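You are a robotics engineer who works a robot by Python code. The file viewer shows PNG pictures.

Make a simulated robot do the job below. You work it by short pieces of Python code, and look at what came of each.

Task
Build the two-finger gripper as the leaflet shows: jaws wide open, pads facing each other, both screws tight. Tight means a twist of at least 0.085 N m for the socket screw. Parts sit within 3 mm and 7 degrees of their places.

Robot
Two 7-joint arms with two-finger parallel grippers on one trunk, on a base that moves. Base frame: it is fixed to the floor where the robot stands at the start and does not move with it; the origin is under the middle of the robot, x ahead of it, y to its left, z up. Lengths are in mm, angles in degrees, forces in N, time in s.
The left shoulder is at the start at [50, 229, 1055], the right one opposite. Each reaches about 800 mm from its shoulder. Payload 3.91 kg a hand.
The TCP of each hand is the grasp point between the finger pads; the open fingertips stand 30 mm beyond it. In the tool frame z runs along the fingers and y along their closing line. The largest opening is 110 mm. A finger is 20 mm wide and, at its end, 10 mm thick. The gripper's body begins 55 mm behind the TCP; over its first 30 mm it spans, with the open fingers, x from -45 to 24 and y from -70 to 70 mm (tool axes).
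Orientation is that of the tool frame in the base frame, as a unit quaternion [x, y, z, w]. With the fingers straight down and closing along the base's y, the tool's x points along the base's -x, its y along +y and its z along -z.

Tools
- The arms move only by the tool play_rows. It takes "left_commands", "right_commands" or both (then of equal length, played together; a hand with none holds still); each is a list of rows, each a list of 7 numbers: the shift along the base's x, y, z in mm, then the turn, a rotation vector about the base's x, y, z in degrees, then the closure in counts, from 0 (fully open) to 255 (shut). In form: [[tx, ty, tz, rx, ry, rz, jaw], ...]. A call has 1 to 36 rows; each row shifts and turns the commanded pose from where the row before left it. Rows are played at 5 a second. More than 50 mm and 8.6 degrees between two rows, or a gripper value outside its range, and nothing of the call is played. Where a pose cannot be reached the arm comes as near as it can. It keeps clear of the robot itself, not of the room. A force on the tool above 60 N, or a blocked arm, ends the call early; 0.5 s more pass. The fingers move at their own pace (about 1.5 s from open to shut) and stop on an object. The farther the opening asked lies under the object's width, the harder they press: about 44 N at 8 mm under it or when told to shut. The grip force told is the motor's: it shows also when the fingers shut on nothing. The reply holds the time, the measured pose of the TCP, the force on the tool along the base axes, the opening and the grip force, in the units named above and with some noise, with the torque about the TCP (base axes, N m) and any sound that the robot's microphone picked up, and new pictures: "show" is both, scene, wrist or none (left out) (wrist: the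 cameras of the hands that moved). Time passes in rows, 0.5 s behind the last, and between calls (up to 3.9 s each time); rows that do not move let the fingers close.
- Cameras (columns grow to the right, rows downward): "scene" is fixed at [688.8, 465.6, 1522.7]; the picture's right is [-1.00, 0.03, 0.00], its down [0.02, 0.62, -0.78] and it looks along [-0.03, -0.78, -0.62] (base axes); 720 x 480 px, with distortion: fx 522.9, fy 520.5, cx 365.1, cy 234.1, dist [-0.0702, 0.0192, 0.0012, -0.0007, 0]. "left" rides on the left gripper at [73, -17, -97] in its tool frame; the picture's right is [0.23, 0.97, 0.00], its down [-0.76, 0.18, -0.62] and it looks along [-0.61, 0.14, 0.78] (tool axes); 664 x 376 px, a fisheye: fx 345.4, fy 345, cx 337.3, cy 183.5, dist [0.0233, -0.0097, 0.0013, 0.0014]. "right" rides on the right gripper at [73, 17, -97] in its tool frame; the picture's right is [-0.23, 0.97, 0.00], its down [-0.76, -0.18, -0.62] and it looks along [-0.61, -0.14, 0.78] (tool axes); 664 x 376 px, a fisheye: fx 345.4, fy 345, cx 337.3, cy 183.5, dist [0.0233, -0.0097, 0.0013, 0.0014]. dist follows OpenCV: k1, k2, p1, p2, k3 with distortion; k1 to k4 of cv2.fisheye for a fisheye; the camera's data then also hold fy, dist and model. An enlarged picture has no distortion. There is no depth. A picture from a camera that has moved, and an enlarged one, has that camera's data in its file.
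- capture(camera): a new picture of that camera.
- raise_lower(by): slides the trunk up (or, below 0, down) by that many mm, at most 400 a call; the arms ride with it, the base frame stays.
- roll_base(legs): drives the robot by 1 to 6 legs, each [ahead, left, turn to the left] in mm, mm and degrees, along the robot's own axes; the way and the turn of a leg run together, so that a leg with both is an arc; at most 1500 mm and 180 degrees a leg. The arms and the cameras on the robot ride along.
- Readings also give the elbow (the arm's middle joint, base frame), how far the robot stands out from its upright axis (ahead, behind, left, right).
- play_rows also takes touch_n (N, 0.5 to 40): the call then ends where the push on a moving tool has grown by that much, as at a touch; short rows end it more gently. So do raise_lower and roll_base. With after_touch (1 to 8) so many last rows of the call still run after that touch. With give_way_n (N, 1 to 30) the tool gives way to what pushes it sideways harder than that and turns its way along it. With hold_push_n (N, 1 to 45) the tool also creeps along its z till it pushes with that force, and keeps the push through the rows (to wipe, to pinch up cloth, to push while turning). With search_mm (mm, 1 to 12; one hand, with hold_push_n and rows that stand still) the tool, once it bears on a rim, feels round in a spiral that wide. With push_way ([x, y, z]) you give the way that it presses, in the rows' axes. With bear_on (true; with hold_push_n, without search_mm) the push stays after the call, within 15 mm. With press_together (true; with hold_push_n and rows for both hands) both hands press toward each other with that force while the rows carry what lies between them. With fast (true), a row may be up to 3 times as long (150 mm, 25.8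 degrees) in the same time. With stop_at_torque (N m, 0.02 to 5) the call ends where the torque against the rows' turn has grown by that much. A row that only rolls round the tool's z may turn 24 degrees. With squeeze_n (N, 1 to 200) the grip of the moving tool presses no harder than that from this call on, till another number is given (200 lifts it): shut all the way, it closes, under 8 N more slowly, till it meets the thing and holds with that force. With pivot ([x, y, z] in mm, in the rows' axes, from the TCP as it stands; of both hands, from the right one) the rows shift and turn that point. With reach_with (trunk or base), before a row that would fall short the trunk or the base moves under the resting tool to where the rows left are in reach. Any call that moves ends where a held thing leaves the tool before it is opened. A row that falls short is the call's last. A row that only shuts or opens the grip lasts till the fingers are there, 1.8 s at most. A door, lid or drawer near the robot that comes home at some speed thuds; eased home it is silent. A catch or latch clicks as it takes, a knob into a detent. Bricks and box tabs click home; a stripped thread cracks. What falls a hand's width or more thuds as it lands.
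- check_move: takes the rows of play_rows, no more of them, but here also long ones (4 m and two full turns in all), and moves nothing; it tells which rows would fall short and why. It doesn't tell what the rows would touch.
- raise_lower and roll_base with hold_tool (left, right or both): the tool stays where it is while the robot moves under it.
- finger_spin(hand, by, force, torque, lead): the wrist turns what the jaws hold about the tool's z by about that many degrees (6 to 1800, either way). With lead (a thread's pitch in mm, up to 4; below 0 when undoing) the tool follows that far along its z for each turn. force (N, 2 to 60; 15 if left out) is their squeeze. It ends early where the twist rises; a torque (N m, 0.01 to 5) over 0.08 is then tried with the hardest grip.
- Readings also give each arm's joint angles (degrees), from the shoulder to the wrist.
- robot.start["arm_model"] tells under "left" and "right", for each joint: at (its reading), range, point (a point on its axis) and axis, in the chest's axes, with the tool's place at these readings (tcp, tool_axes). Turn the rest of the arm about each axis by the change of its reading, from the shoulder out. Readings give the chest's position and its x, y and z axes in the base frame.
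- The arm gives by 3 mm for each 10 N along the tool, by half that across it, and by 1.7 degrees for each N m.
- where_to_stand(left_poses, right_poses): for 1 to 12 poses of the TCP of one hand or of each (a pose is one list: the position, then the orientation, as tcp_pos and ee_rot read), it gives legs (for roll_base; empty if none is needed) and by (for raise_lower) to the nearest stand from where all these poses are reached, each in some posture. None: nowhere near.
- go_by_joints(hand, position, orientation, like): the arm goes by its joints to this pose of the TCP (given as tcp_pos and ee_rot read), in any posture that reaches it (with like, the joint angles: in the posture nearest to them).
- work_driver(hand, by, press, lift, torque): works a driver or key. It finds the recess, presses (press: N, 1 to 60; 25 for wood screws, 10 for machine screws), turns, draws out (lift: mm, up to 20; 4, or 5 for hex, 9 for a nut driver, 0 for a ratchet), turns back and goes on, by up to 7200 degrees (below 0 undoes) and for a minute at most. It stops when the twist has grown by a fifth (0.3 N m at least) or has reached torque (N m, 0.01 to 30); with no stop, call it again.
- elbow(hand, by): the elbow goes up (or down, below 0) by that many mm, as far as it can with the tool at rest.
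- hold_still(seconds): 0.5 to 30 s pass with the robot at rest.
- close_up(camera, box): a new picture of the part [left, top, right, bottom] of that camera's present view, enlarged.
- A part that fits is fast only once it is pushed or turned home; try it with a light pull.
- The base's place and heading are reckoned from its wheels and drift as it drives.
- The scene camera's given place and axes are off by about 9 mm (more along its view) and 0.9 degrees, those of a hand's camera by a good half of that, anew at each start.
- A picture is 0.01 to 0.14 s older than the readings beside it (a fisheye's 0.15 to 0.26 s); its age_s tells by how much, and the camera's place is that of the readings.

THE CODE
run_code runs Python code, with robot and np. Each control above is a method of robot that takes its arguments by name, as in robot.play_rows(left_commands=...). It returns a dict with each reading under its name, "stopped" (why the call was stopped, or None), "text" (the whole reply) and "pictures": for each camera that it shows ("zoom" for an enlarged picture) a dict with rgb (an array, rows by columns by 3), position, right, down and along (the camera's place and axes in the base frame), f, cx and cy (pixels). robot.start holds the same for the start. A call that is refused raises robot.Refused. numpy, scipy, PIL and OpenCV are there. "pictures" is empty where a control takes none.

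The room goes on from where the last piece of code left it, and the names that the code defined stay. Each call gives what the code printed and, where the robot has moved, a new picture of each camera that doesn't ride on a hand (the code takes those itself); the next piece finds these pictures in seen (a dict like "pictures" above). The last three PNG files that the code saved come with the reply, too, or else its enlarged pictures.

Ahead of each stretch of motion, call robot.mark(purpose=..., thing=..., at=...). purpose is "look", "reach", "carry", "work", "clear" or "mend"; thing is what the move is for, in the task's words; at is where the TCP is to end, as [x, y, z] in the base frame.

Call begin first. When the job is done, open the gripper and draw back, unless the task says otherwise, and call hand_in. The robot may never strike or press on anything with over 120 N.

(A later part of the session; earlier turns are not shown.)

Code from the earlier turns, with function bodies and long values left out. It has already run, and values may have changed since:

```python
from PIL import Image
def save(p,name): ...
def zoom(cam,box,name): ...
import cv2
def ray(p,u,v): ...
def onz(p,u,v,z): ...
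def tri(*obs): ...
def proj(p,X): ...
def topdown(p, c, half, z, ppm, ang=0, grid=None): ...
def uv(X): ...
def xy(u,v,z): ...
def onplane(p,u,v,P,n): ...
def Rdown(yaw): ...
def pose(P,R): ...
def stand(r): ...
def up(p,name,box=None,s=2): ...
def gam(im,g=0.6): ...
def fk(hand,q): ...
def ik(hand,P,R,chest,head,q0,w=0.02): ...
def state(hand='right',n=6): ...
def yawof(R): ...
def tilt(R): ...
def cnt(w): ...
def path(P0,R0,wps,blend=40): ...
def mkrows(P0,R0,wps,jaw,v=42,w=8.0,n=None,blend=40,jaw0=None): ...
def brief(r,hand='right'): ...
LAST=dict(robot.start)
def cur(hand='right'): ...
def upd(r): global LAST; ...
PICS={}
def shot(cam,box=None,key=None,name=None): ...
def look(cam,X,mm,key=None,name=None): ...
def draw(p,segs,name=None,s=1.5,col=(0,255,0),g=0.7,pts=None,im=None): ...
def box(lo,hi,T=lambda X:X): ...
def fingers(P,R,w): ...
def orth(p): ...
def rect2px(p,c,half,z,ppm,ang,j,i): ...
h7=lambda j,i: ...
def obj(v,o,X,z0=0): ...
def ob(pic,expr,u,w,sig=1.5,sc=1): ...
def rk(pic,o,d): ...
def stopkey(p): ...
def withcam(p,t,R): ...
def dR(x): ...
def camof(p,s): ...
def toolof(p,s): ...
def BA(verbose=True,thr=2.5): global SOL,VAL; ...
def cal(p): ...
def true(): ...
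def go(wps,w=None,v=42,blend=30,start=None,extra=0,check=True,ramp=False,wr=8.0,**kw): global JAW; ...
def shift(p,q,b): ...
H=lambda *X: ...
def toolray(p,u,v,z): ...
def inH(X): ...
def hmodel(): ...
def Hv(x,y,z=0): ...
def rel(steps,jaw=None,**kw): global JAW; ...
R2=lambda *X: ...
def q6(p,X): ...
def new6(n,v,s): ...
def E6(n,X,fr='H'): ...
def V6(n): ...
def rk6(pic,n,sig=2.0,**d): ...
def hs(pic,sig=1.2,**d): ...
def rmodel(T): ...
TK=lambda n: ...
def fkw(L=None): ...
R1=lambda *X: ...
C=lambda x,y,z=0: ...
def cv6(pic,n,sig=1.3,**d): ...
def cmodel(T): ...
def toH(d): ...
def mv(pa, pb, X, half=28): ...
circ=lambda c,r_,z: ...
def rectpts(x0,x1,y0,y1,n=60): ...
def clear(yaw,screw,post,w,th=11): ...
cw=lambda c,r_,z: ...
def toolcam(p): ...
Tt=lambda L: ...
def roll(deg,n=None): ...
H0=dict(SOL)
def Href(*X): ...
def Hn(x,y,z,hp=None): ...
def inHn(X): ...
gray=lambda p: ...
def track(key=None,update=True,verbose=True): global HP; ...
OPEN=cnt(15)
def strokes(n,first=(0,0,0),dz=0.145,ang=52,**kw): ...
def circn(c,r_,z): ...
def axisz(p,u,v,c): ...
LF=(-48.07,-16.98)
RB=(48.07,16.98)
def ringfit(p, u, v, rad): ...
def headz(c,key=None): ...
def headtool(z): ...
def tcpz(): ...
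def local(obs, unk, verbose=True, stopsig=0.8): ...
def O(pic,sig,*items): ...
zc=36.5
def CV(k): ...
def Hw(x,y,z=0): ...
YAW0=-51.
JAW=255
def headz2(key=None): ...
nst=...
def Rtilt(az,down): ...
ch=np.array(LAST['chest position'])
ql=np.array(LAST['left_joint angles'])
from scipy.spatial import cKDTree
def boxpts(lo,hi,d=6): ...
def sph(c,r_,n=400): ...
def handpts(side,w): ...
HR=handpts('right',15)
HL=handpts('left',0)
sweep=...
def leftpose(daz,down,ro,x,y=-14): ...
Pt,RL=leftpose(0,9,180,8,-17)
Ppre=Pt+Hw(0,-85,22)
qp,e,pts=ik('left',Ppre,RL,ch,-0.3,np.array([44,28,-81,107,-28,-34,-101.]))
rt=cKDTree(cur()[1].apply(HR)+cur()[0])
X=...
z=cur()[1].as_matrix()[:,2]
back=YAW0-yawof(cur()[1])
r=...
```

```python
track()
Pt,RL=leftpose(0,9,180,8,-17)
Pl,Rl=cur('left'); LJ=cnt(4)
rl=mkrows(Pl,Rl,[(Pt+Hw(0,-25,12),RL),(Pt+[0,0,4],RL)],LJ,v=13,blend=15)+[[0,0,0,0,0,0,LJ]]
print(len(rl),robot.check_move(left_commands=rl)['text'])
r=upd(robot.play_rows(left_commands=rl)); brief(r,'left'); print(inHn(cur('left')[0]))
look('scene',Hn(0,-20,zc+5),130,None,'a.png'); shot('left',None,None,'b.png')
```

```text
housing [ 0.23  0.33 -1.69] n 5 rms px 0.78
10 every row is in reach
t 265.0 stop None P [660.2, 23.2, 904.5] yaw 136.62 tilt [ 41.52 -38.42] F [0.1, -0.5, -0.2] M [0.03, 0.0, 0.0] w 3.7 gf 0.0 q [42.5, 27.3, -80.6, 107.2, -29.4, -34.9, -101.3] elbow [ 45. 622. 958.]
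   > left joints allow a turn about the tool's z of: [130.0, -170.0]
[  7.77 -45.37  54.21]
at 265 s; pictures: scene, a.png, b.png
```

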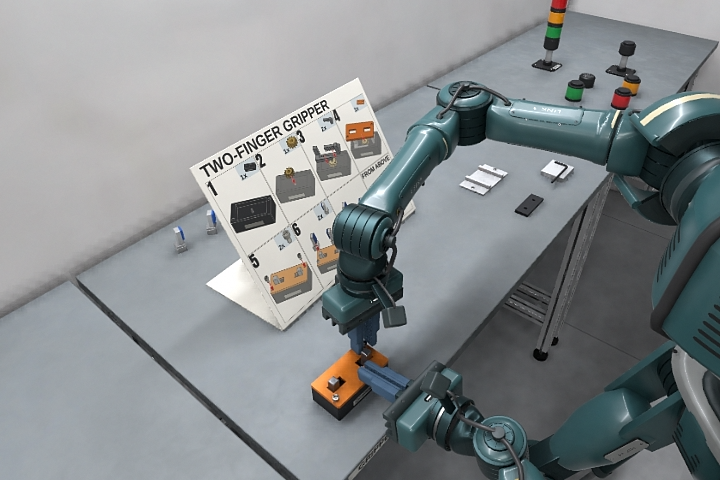

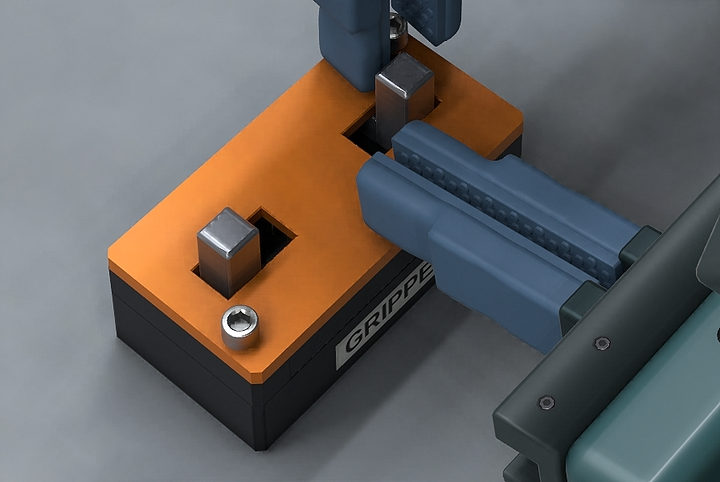

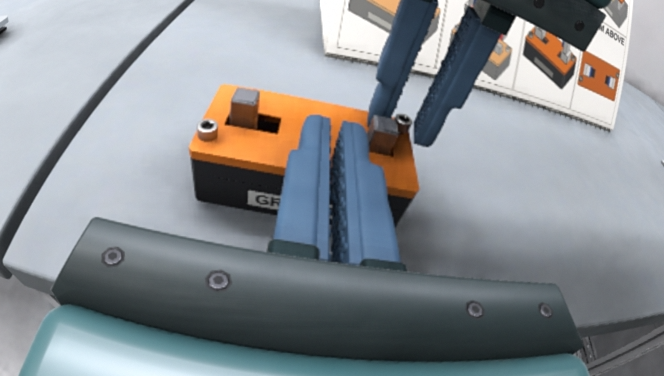

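```python
robot.mark(purpose='work',thing='housing',at=list(Pt))
r=upd(robot.play_rows(left_commands=[[0,0,-1.2,0,0,0,LJ]]*2+[[0,0,0,0,0,0,LJ]]*5,hold_push_n=12,push_way=[0,0,-1],bear_on=True)); brief(r,'left'); brief(r); print(inHn(cur('left')[0]))
p=track('p40',update=False); save(p,'a.png')
shot('left',[170,60,470,230],'p40_l','b.png')
```

```text
t 266.5 stop None P [658.8, 23.6, 901.1] yaw 135.93 tilt [ 41.53 -38.69] F [0.3, -0.9, 12.2] M [-0.23, -0.22, -0.01] w 3.7 gf 0.0 q [40.6, 26.9, -79.4, 105.8, -33.0, -33.1, -99.7] elbow [ 44. 615. 947.]
   > left joints allow a turn about the tool's z of: [130.0, -180.0]
t 266.5 stop None P [677.3, -47.7, 919.0] yaw -50.93 tilt [0.25 0.26] F [-0.3, 0.7, -0.3] M [-0.07, -0.01, 0.04] w 15.3 gf 0.0 q [87.8, 33.2, -96.8, 93.0, -92.3, 81.8, -69.3] elbow [ 582.  108. 1150.]
   > left joints allow a turn about the tool's z of: [130.0, -180.0]
[  8.43 -46.66  50.81]
housing [ 0.21  0.29 -1.7 ] n 3 rms px 0.03
at 267 s; pictures: scene, a.png, b.png
```

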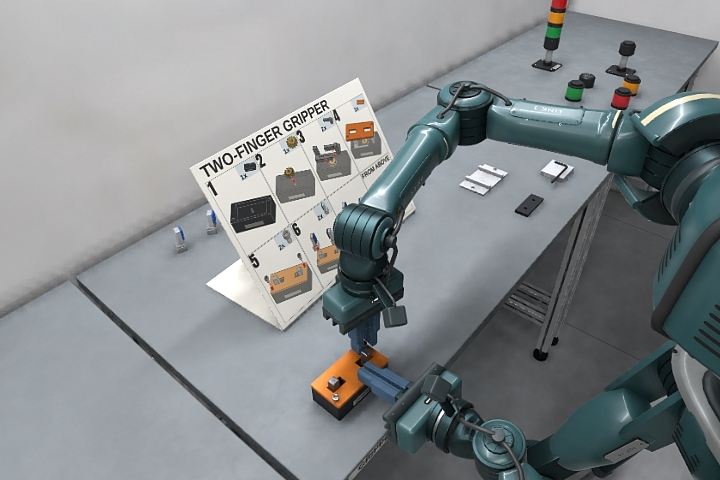

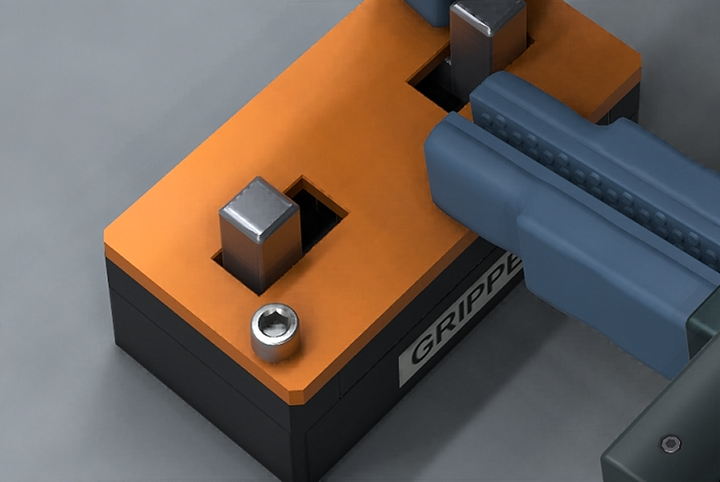

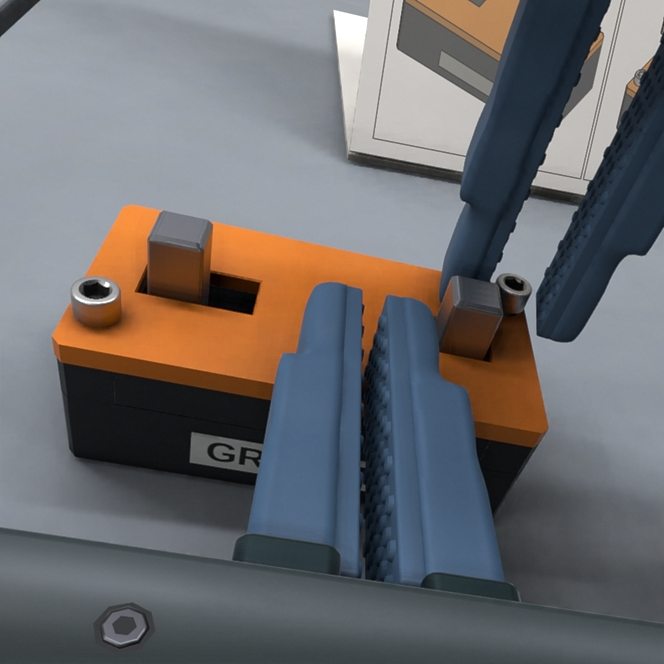

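```python
def quiet(steps,**kw):
    global JAW
    rows=[[float(x) for x in (list(s)+[0,0,0])[:6]]+[float(s[6]) if len(s)>6 else float(JAW)] for s in steps]; JAW=rows[-1][6]
    return upd(robot.play_rows(right_commands=rows,**kw))
def rep(r,tag=''):
    extra=[l for l in r['text'].split('\n') if 'mean' in l or 'heard' in l or 'push' in l]
    print(tag,'t',r['time_s'],'stop',r['stopped'],'yaw %.1f'%yawof(cur()[1]),'z %.1f'%(r['right_tcp_pos'][2]-H0['zt']),'F',r['right_force'],'M',r['right_moment'],'w',r['right_gripper_width'],'LF',r['left_force'],extra)
def regrip(first=(0,0,0)):
    z=cur()[1].as_matrix()[:,2]; back=(YAW0-yawof(cur()[1])+180)%360-180; n=max(1,int(np.ceil(abs(back)/20)))
    rows=[(0,0,0,0,0,0,OPEN)]+[(0,0,0,*(-z*back/n),OPEN)]*n if abs(back)>2 else []
    return quiet(rows+[(*first,0,0,0,OPEN),(0,0,0,0,0,0,255),(0,0,0,0,0,0,255)])
def turn(deg,step,tq):
    z=cur()[1].as_matrix()[:,2]; n=int(np.ceil(deg/step))
    return quiet([(0,0,0,*(z*deg/n),255)]*n+[(0,0,0,0,0,0,255)]*2,stop_at_torque=tq)
robot.mark(purpose='work',thing='second screw',at=list(cur()[0]))
first=cur()[1].apply([-0.3,0,-0.0])+[0,0,-0.2]
for k in range(5):
    r=regrip(first); first=np.zeros(3)
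    r=turn(52,13 if k<3 else 8,0.06); nst+=1; rep(r,nst)
    if r['stopped']: break
    print('   head',headz2('cur'))
track(update=False); look('scene',Hn(*RB,zc+5),30,None,'a.png'); shot('right',[300,100,380,180],None,'b.png')
```

```text
23 t 268.9 stop None yaw -103.2 z 68.4 F [4.5, 1.8, -0.5] M [0.02, -0.04, 0.03] w 8.6 LF [-0.1, -0.8, 11.6] ['left_mean force: [-0.05, -0.09, 11.51]', 'right_mean force: [2.7, 2.12, -0.04]']
   head (43.24, array([ 1.7, -0. ]), 0.97)
24 t 272.5 stop None yaw -102.9 z 69.1 F [3.5, 2.9, -0.8] M [0.06, -0.01, 0.0] w 8.6 LF [0.4, 0.0, 13.8] ['left_mean force: [-0.13, 0.36, 13.08]', 'right_mean force: [3.06, 2.55, -0.02]']
   head (43.24, array([-0.3,  0. ]), 0.98)
25 t 276.3 stop None yaw -103.1 z 68.6 F [2.9, 1.0, -0.6] M [0.01, -0.02, 0.05] w 8.3 LF [0.3, -0.6, 12.4] ['left_mean force: [-0.25, 0.08, 12.26]', 'right_mean force: [3.07, 0.19, 0.0]']
   head (43.08, array([-1.3,  0. ]), 0.97)
26 t 280.5 stop None yaw -102.9 z 67.8 F [0.6, 2.3, 0.2] M [0.06, 0.04, 0.0] w 8.4 LF [0.1, 0.5, 11.9] ['left_mean force: [-0.01, -0.16, 12.85]', 'right_mean force: [0.92, 2.5, -0.01]']
   head (42.93, array([-0.3,  0. ]), 0.97)
27 t 285.0 stop None yaw -102.8 z 69.3 F [-0.2, -1.1, 1.2] M [0.02, 0.14, -0.03] w 8.8 LF [0.5, -0.1, 10.0] ['left_mean force: [0.01, 0.41, 11.16]', 'right_mean force: [-0.94, -0.5, 1.45]']
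   head (42.77, array([-0.3,  0. ]), 0.96)
housing [ 0.42  0.24 -2.05] n 3 rms px 0.07
at 285 s; pictures: scene, a.png, b.png
```

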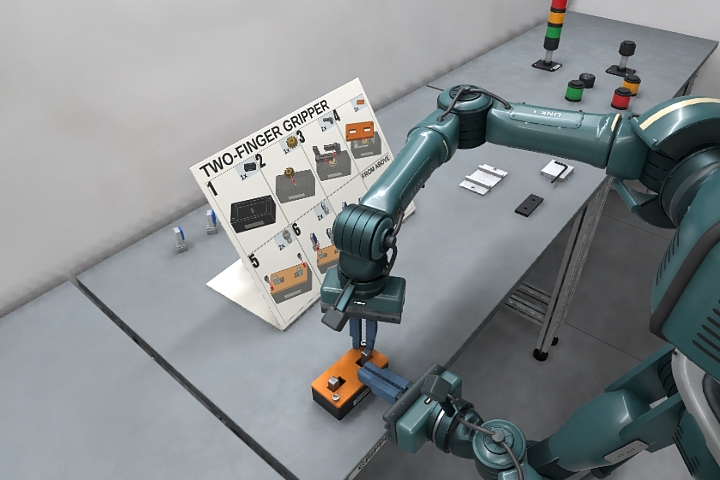

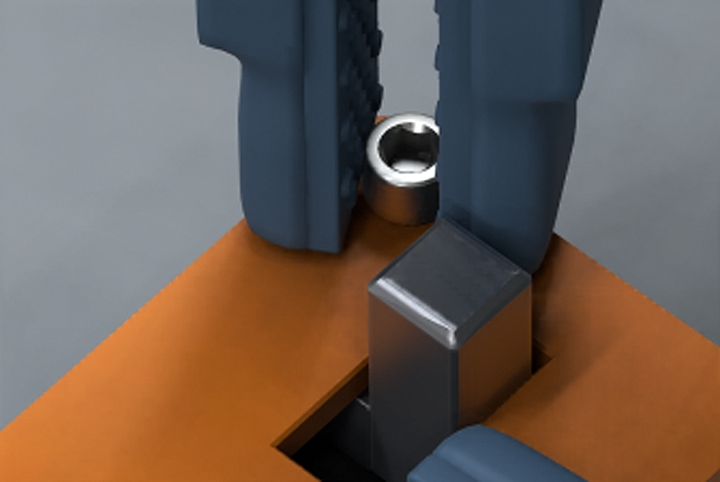

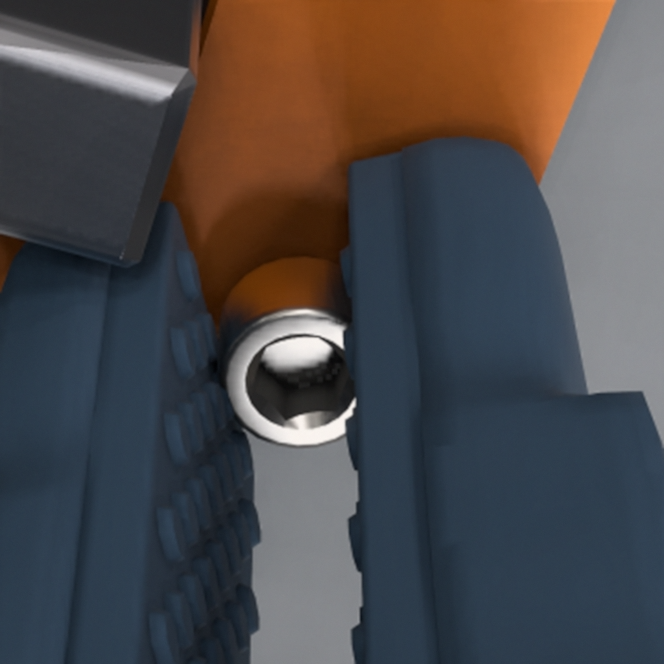

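```python
first=np.array([0,0,-0.5])
for k in range(5):
    r=regrip(first); first=np.zeros(3)
    r=turn(52,8,0.06); nst+=1; rep(r,nst)
    print('   head',headz2('cur'))
    if r['stopped']: break
track(update=False); look('scene',Hn(*RB,zc+5),30,None,'a.png'); shot('right',[300,100,380,180],'q1','b.png')
```

```text
28 t 289.3 stop stopped in row 6 (right hand): the torque grew by the amount asked; the commanded pose is now the measured one yaw -80.2 z 67.7 F [-0.1, 0.7, 0.1] M [0.03, 0.13, 0.0] w 8.8 LF [-0.2, 0.4, 12.9] []
   head (42.62, array([ 0.7, -0. ]), 0.79)
housing [ 0.31  0.25 -1.9 ] n 3 rms px 0.08
at 289 s; pictures: scene, a.png, b.png
```

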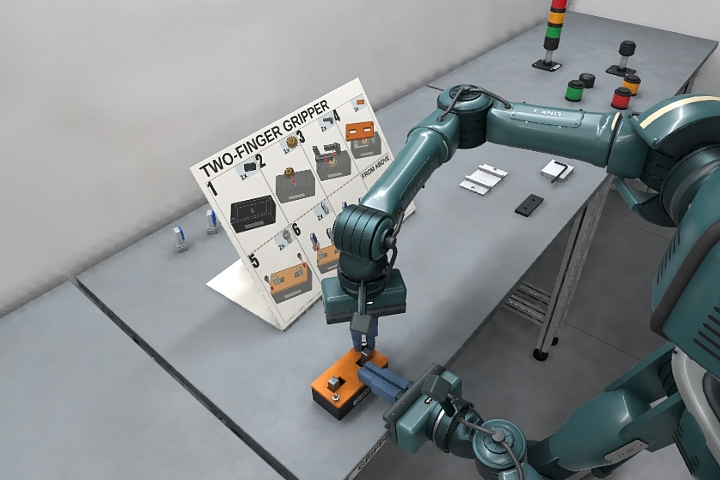

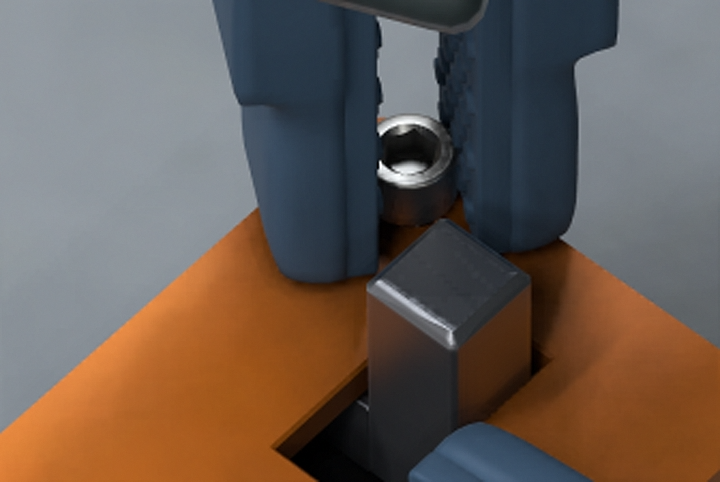

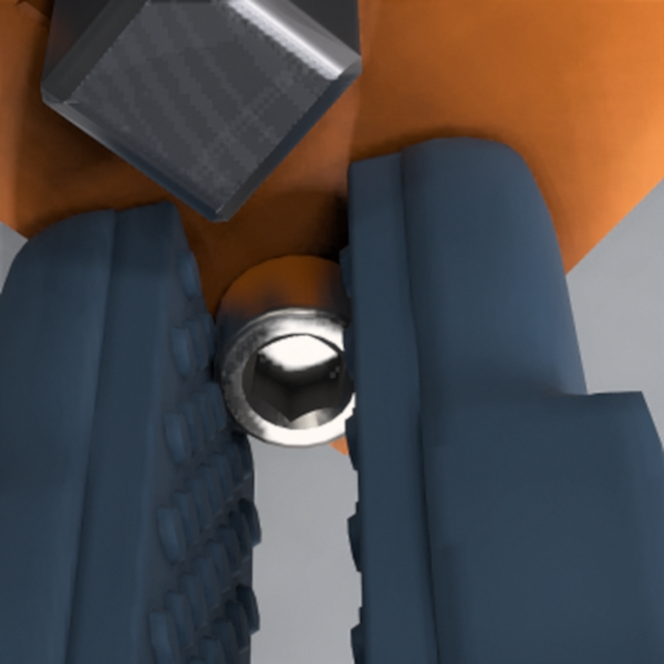

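```python
z=cur()[1].as_matrix()[:,2]
r=quiet([(0,0,0,*(z*1.5),255)]*2+[(0,0,0,0,0,0,255)]*2); rep(r)
r=upd(robot.hold_still(seconds=0.5)); print(r['text'])
shot('right',[300,100,380,180],'q2','b.png')
```

```text
t 290.2 stop None yaw -83.1 z 67.7 F [-1.8, 0.6, -0.5] M [-0.01, 0.0, 0.0] w 8.7 LF [-0.7, 1.1, 13.0] ['left_mean force: [0.25, 0.03, 10.94]', 'right_mean force: [-1.61, -0.22, -0.37]']
time_s: 290.7
left_tcp_pos: [658.8, 23.4, 901.1]
left_ee_rot: [0.701, -0.278, 0.612, 0.24]
left_force: [-0.5, -1.2, 11.5]
left_mean force: [-0.04, -0.3, 11.09]
left_still pressing with: 12
left_moment: [-0.21, -0.24, 0.02]
left_gripper_width: 3.7
left_gripper_force: 0.1
left_joint angles: [41.1, 26.9, -79.6, 106.2, -32.3, -33.6, -100.1]
left_elbow: [434.5, 442.0, 947.2]
right_tcp_pos: [678.0, -49.2, 918.0]
right_ee_rot: [0.663, 0.748, 0.001, 0.002]
right_force: [-1.4, 0.4, 0.6]
right_mean force: [-1.34, 0.37, 0.03]
right_moment: [0.02, 0.02, -0.01]
right_gripper_width: 8.7
right_gripper_force: 43.5
right_joint angles: [87.1, 33.1, -95.4, 92.9, -93.1, 83.2, -37.0]
right_elbow: [511.4, -295.0, 1143.8]
trunk travel left (down, up): [-380.0, 123.0]
robot x, y, heading: [190.9, 91.9, -0.3]
stands out: [544.0, 295.0, 412.0, 445.0]
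chest position: [191.7, 86.7, 1159.4]
chest axes: [[1.0, -0.0057, 0.001], [0.0057, 1.0, -0.0001], [-0.001, 0.0001, 1.0]]
at 291 s; pictures: scene, b.png
```

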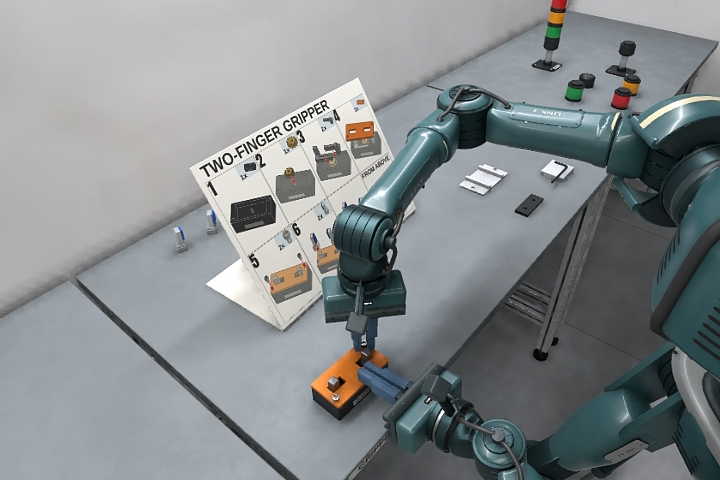

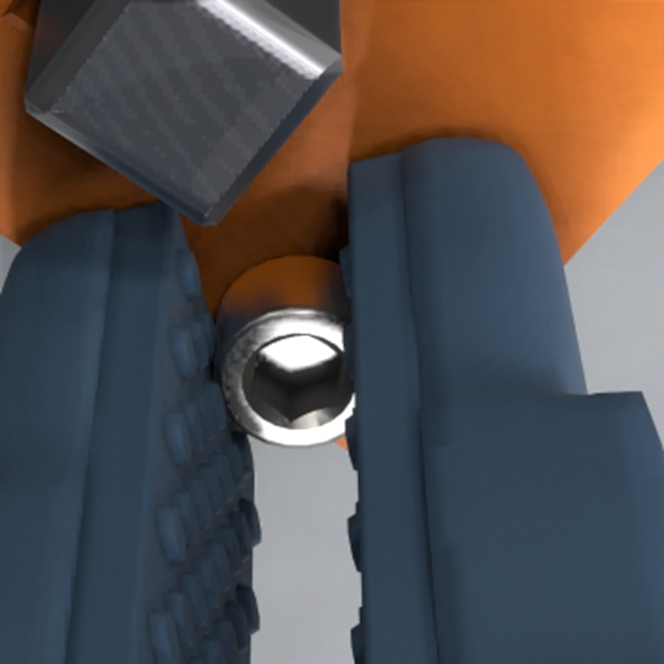

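```python
r=turn(19,5,0.12); rep(r)
if not r['stopped']:
  for k in range(4):
    r=regrip(); r=turn(52,6.5,0.12); nst+=1; rep(r,nst)
    print('   head',headz2('cur'))
    if r['stopped']: break
track(update=False); look('scene',Hn(*RB,zc+5),30,None,'a.png'); shot('right',[300,100,380,180],'q1','b.png')
```

```text
t 293.0 stop None yaw -102.2 z 67.7 F [0.7, 2.5, 0.1] M [0.04, 0.02, -0.01] w 8.7 LF [-0.3, -0.3, 13.6] ['left_mean force: [-0.3, -0.12, 11.59]', 'right_mean force: [1.73, 2.58, 0.36]']
29 t 297.3 stop None yaw -103.1 z 67.8 F [2.4, 1.4, 0.2] M [0.01, 0.0, 0.02] w 8.5 LF [-0.1, 0.7, 11.0] ['left_mean force: [-0.48, -0.38, 10.78]', 'right_mean force: [2.08, 0.85, 1.03]']
   head (42.62, array([-0.3,  0. ]), 0.97)
30 t 301.7 stop stopped in row 7 (right hand): the torque grew by the amount asked; the commanded pose is now the measured one yaw -84.4 z 67.7 F [-0.8, -0.6, 1.7] M [-0.05, -0.03, 0.0] w 8.5 LF [1.3, -0.5, 11.1] []
   head (42.46, array([-2.2,  0. ]), 0.84)
housing [ 0.47  0.27 -2.13] n 3 rms px 0.04
at 302 s; pictures: scene, a.png, b.png
```

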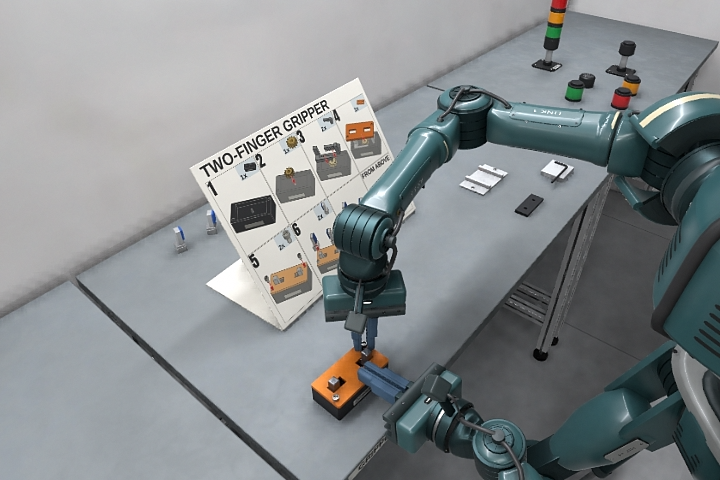

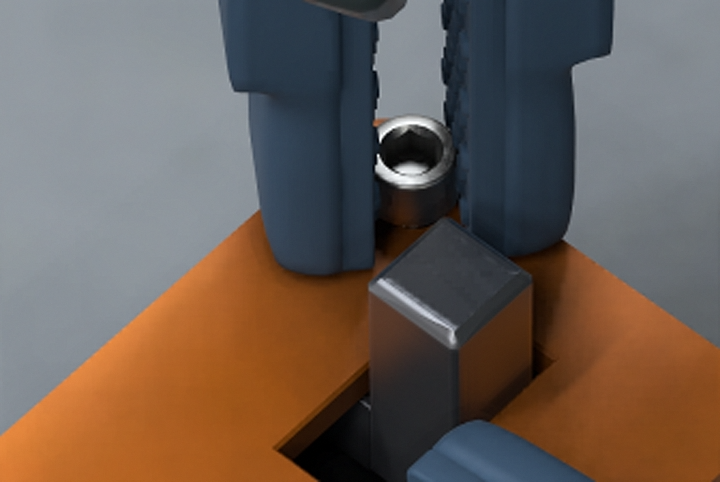

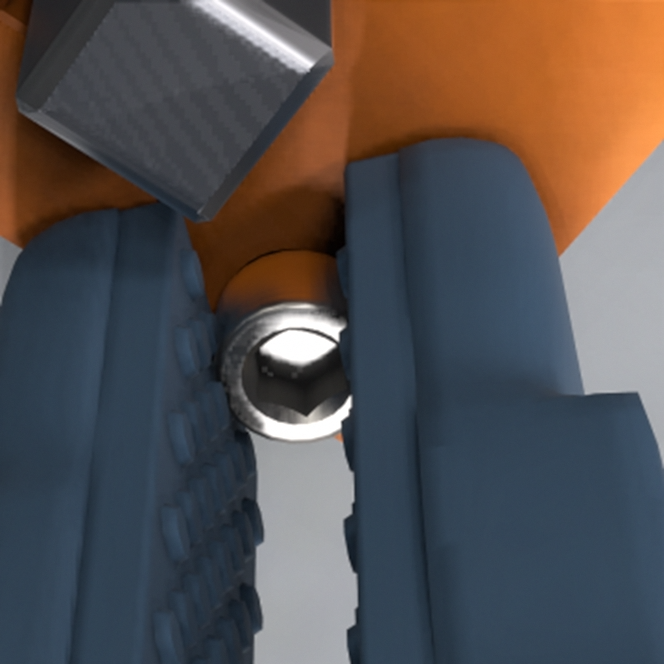

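```python
z=cur()[1].as_matrix()[:,2]
r=quiet([(0,0,0,*(z*1.0),255)]*2+[(0,0,0,0,0,0,255)]*2); rep(r); print(r['left_moment'])
for i in range(2):
    r=upd(robot.hold_still(seconds=0.5)); rep(r)
shot('right',[300,100,380,180],'q2','b.png'); track(update=False)
```

```text
t 302.7 stop None yaw -86.2 z 67.7 F [-2.0, -0.2, 0.0] M [-0.03, 0.05, -0.01] w 8.5 LF [0.1, 1.2, 13.5] ['left_mean force: [0.2, 0.2, 12.23]', 'right_mean force: [-0.98, -0.06, 0.09]']
[-0.38, -0.41, 0.01]
 t 303.2 stop None yaw -86.2 z 67.7 F [-3.2, -0.2, 0.8] M [0.02, 0.02, 0.03] w 8.5 LF [0.0, -0.4, 13.1] ['left_mean force: [0.04, 0.21, 12.44]', 'right_mean force: [-1.82, -0.51, -0.31]']
 t 303.7 stop None yaw -86.2 z 67.7 F [-2.0, 0.2, 1.0] M [0.0, -0.02, -0.01] w 8.5 LF [-0.4, -0.5, 12.2] ['left_mean force: [-0.03, 0.26, 13.01]', 'right_mean force: [-1.44, -0.52, -0.07]']
housing [ 0.44  0.31 -2.07] n 3 rms px 0.04
at 304 s; pictures: scene, b.png
```

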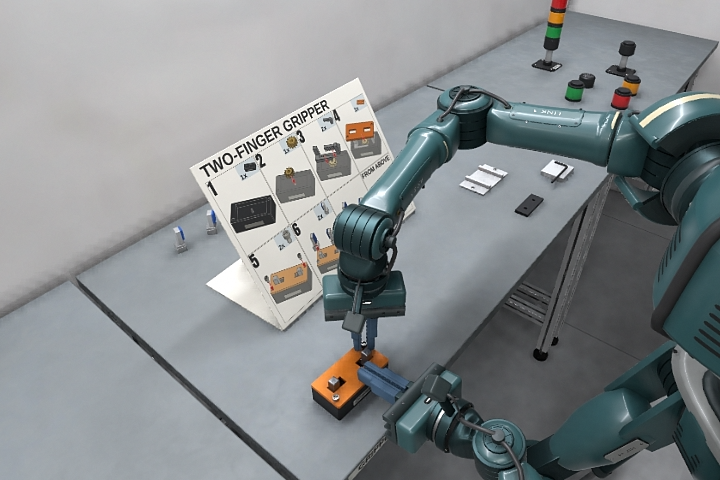

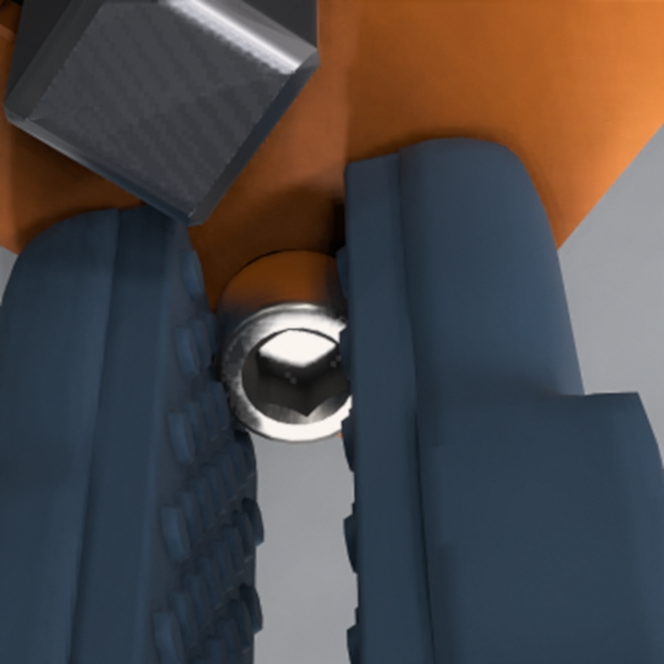

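```python
r=turn(16,2,0.16); rep(r)
shot('right',[300,100,380,180],'q3','b.png'); track(update=False)
```

```text
t 306.1 stop None yaw -102.3 z 67.6 F [-1.8, 0.1, 0.1] M [-0.08, 0.06, 0.04] w 8.5 LF [-0.2, -0.8, 11.7] ['left_mean force: [0.7, -0.4, 12.36]', 'right_mean force: [-2.0, -0.84, 0.86]']
housing [ 0.43  0.36 -1.99] n 3 rms px 0.13
at 306 s; pictures: scene, b.png
```

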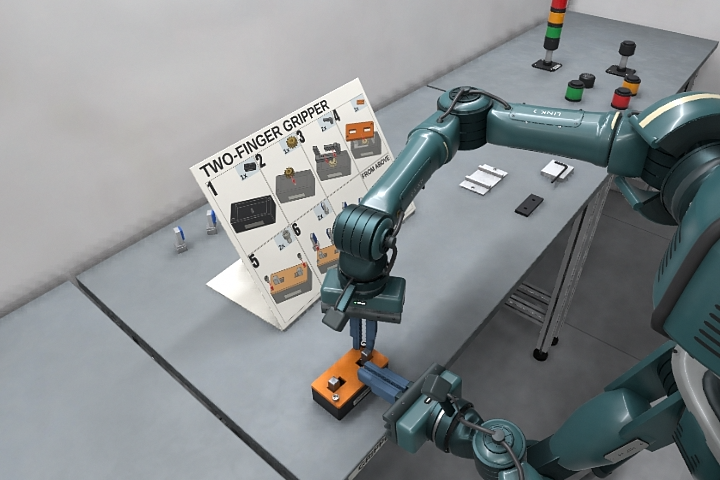

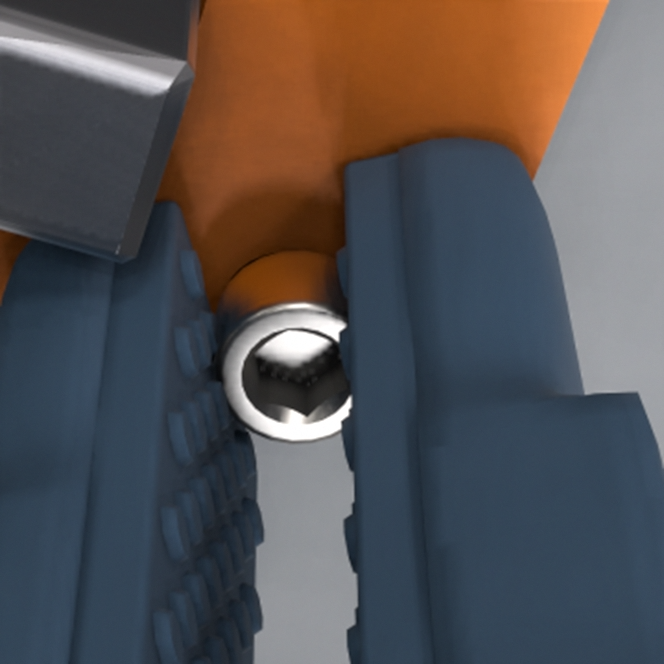

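```python
HB=[322,132,358,168]
def pair(a,b,name):
    Image.fromarray(gam(np.concatenate([PICS[a]['rgb'],PICS[b]['rgb']],1),0.6)).save(name)
r=regrip(); shot('right',HB,'h0')
r=turn(52,6.5,0.16); nst+=1; rep(r,nst); shot('right',HB,'h1'); pair('h0','h1','a.png')
print('   head',headz2('cur')); track(update=False)
p=look('left',Hn(*RB,zc+3),30); Image.fromarray(gam(p['rgb'],0.7)).save('b.png')
```

```text
31 t 310.4 stop None yaw -103.1 z 67.7 F [2.3, 0.1, 0.9] M [-0.01, -0.02, -0.02] w 8.5 LF [0.0, -0.5, 11.4] ['left_mean force: [-0.25, -0.17, 12.1]', 'right_mean force: [1.27, -0.46, 1.59]']
   head (42.31, array([-0.2,  0. ]), 0.98)
housing [ 0.42  0.35 -1.99] n 3 rms px 0.13
at 310 s; pictures: scene, a.png, b.png
```

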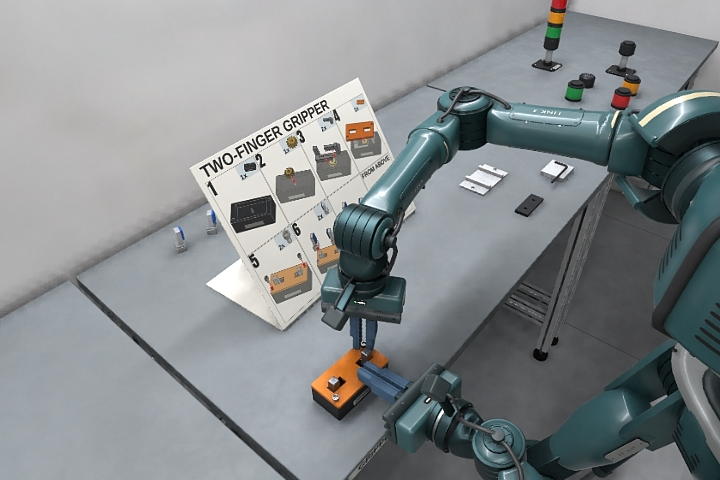

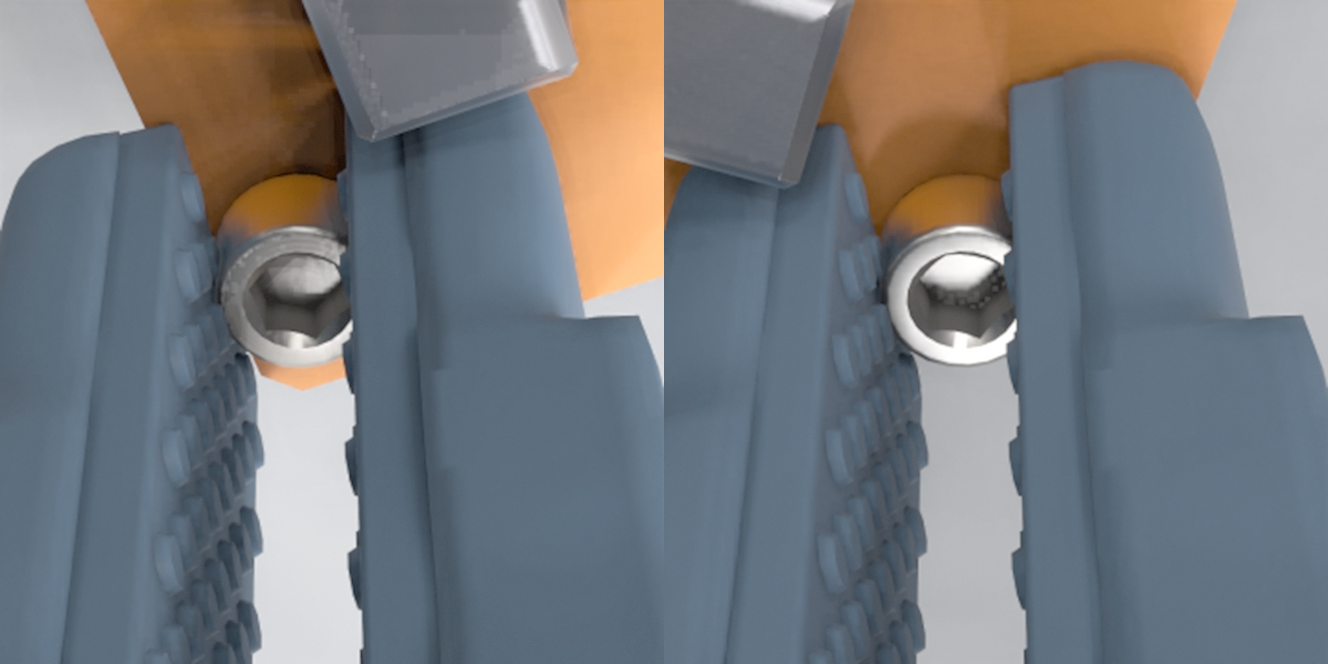

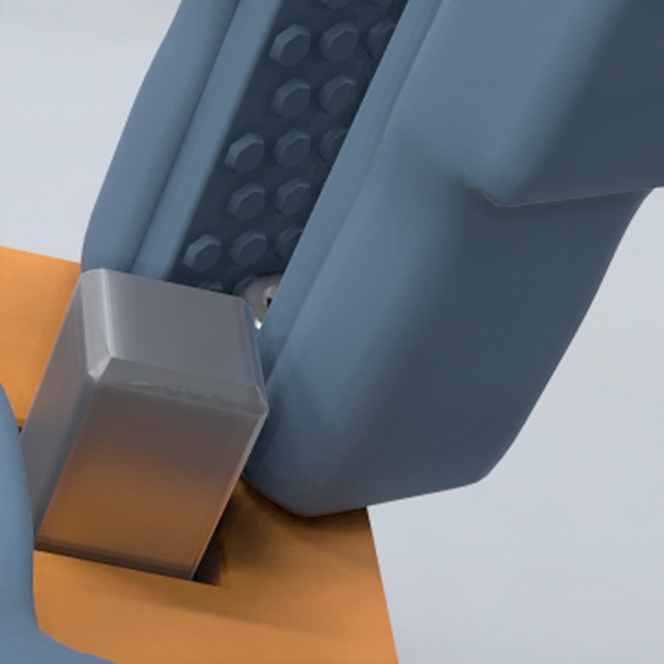

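```python
ims=[]
for k in range(3):
    r=regrip(); shot('right',HB,'h0')
    r=turn(52,6.5,0.16); nst+=1; rep(r,nst); shot('right',HB,'h1')
    ims.append(np.concatenate([PICS[a]['rgb'][160:400,180:420] for a in ('h0','h1')],0))
    print('   head',headz2('cur'))
    if r['stopped']: break
Image.fromarray(cv2.resize(gam(np.concatenate(ims,1),0.6),None,fx=1.6,fy=1.6,interpolation=cv2.INTER_CUBIC)).save('a.png'); track(update=False); save(PICS['cur'],'b.png')
```

```text
32 t 314.8 stop None yaw -103.3 z 67.0 F [-1.4, -1.0, -0.2] M [0.01, 0.03, 0.02] w 8.4 LF [0.0, 0.2, 12.8] ['left_mean force: [-0.42, -0.07, 12.93]', 'right_mean force: [-1.67, -0.47, -0.31]']
   head (42.31, array([-2.2,  0. ]), 0.98)
33 t 319.2 stop None yaw -102.9 z 67.3 F [-1.2, -1.3, 1.5] M [-0.08, 0.06, 0.03] w 8.5 LF [-0.1, -0.8, 12.5] ['left_mean force: [0.1, 0.05, 12.66]', 'right_mean force: [-1.73, -2.2, 1.54]']
   head (42.15, array([-3.2,  0. ]), 0.97)
34 t 324.1 stop None yaw -102.9 z 67.3 F [-0.3, 0.6, -0.7] M [0.0, 0.04, -0.03] w 8.6 LF [0.0, -0.3, 13.2] ['left_mean force: [-0.2, 0.0, 12.5]', 'right_mean force: [-1.53, -0.08, 0.16]']
   head (41.99, array([-3.2,  0. ]), 0.97)
housing [ 0.5   0.3  -1.93] n 3 rms px 0.32
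at 324 s; pictures: scene, a.png, b.png
```

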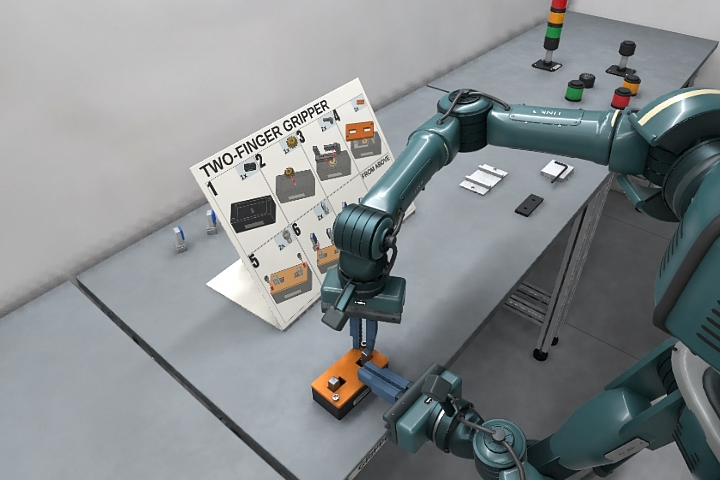

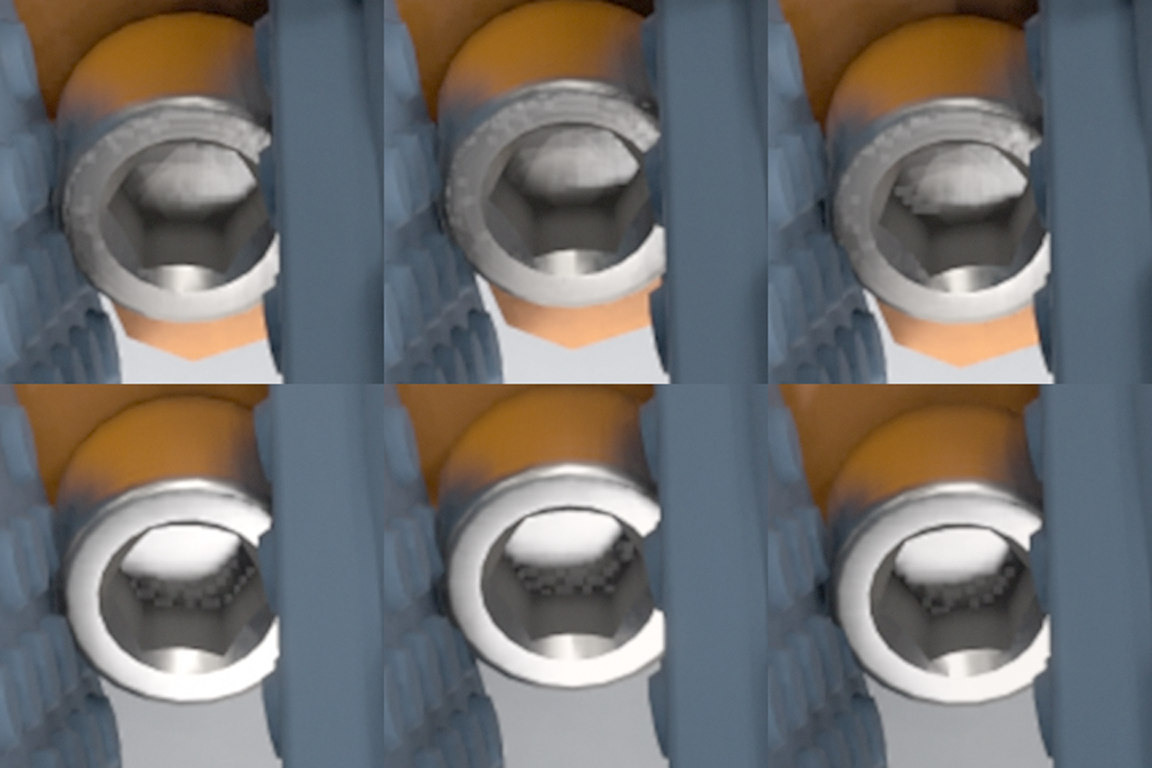

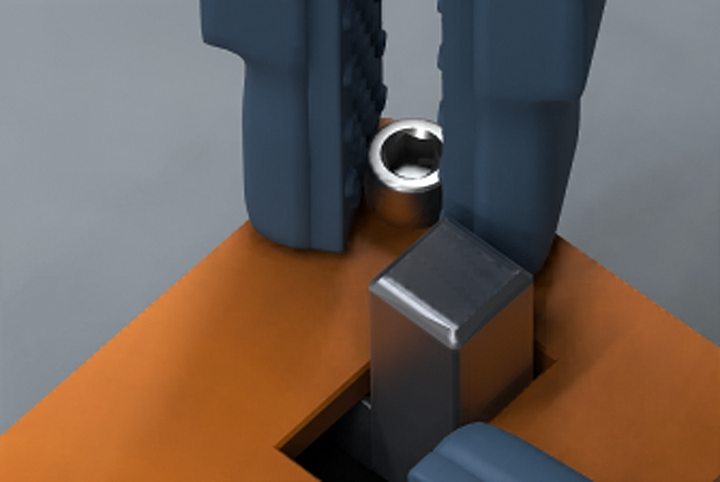

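```python
r=regrip()
r=turn(15,3,0.05); rep(r,'probe 0.05')
track()
p=look('scene',Hn(*RB,zc+3),20,'g1'); Image.fromarray(gam(p['rgb'],0.55)).save('a.png')
p=shot('right',HB,'h0'); Image.fromarray(gam(p['rgb'],0.5)).save('b.png')
p=look('left',Hn(*RB,zc+3),25); Image.fromarray(gam(p['rgb'],0.6)).save('c.png')
```

```text
probe 0.05 t 329.4 stop None yaw -65.9 z 67.3 F [-3.0, -1.8, 1.3] M [0.0, 0.04, 0.01] w 8.6 LF [0.3, 0.1, 12.8] ['left_mean force: [0.41, 0.24, 12.46]', 'right_mean force: [-1.09, -0.57, 1.32]']
housing [ 0.51  0.28 -1.95] n 3 rms px 0.33
at 329 s; pictures: scene, a.png, b.png, c.png
```

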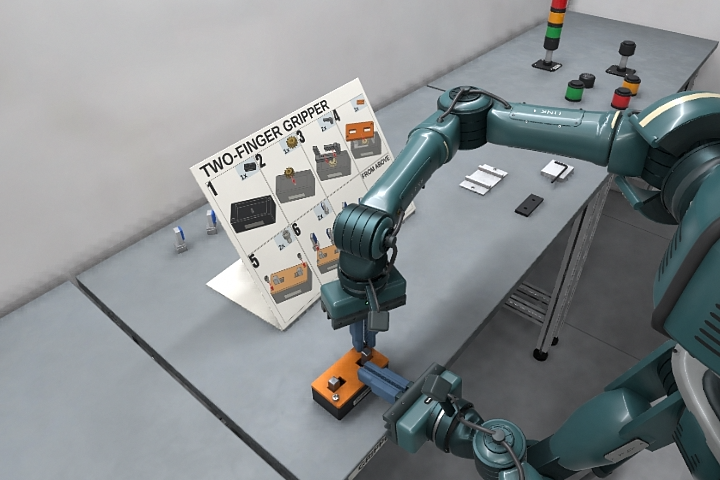

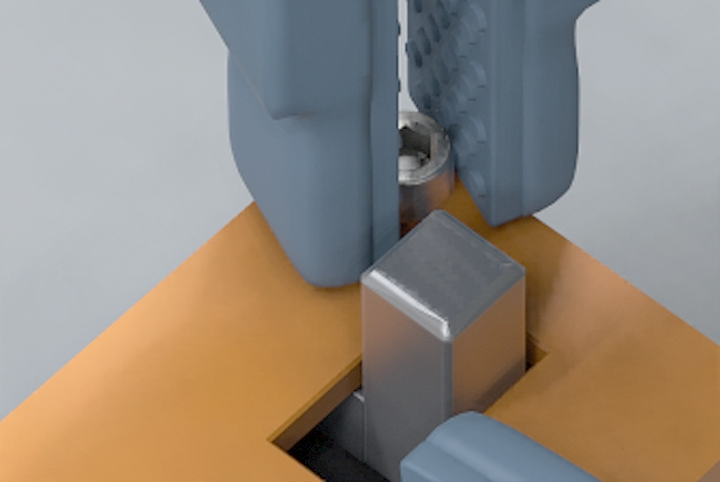

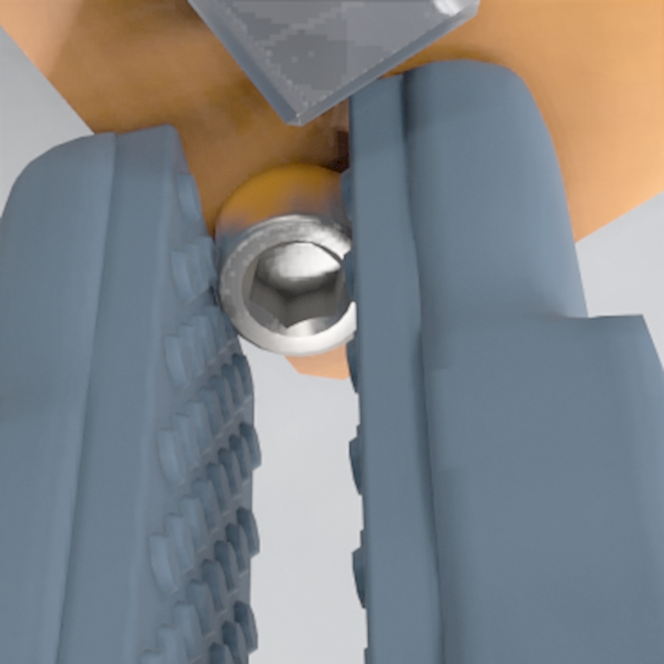

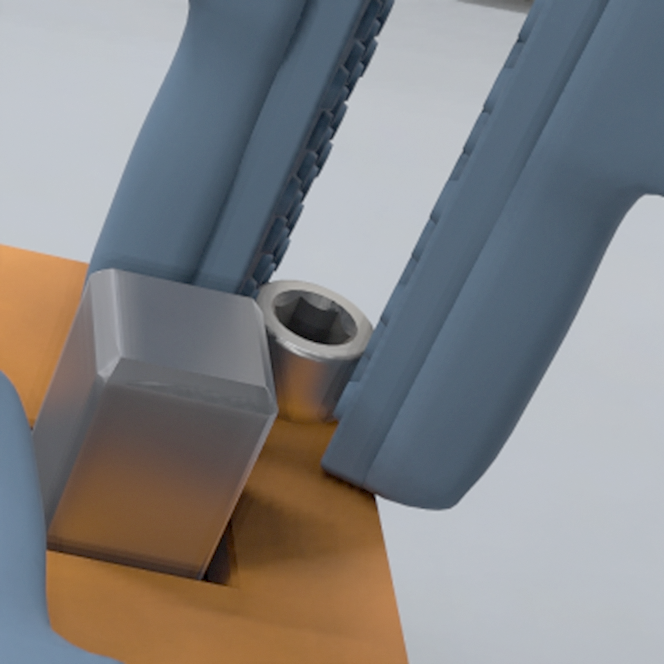

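```python
p=look('left',Hn(*RB,zc+3),25,'L0')
r=turn(37,6,0.1); nst+=1; rep(r,nst)
if not r['stopped']:
    r=regrip(); look('left',Hn(*RB,zc+3),25,'L1')
    r=turn(52,6.5,0.1); nst+=1; rep(r,nst)
    if not r['stopped']:
        r=regrip(); look('left',Hn(*RB,zc+3),25,'L2'); pair('L1','L2','a.png')
        r=turn(52,6.5,0.1); nst+=1; rep(r,nst)
print(headz2('cur')); save(PICS['cur'],'b.png'); p=shot('right',HB,'h1'); Image.fromarray(gam(p['rgb'],0.5)).save('c.png')
```

```text
35 t 333.3 stop None yaw -103.1 z 67.2 F [-1.5, -1.8, 0.8] M [-0.02, 0.02, 0.02] w 8.5 LF [0.4, -0.3, 12.1] ['left_mean force: [0.56, 0.32, 12.68]', 'right_mean force: [-1.73, -0.37, 0.83]']
36 t 336.6 stop stopped in row 2 (right hand): the torque grew by the amount asked; the commanded pose is now the measured one yaw -55.0 z 67.0 F [-2.1, -1.1, 1.2] M [-0.02, -0.03, -0.02] w 7.7 LF [0.5, -1.0, 10.2] []
(1.02, array([-57. ,   0.6]), 0.45)
at 337 s; pictures: scene, b.png, c.png
```

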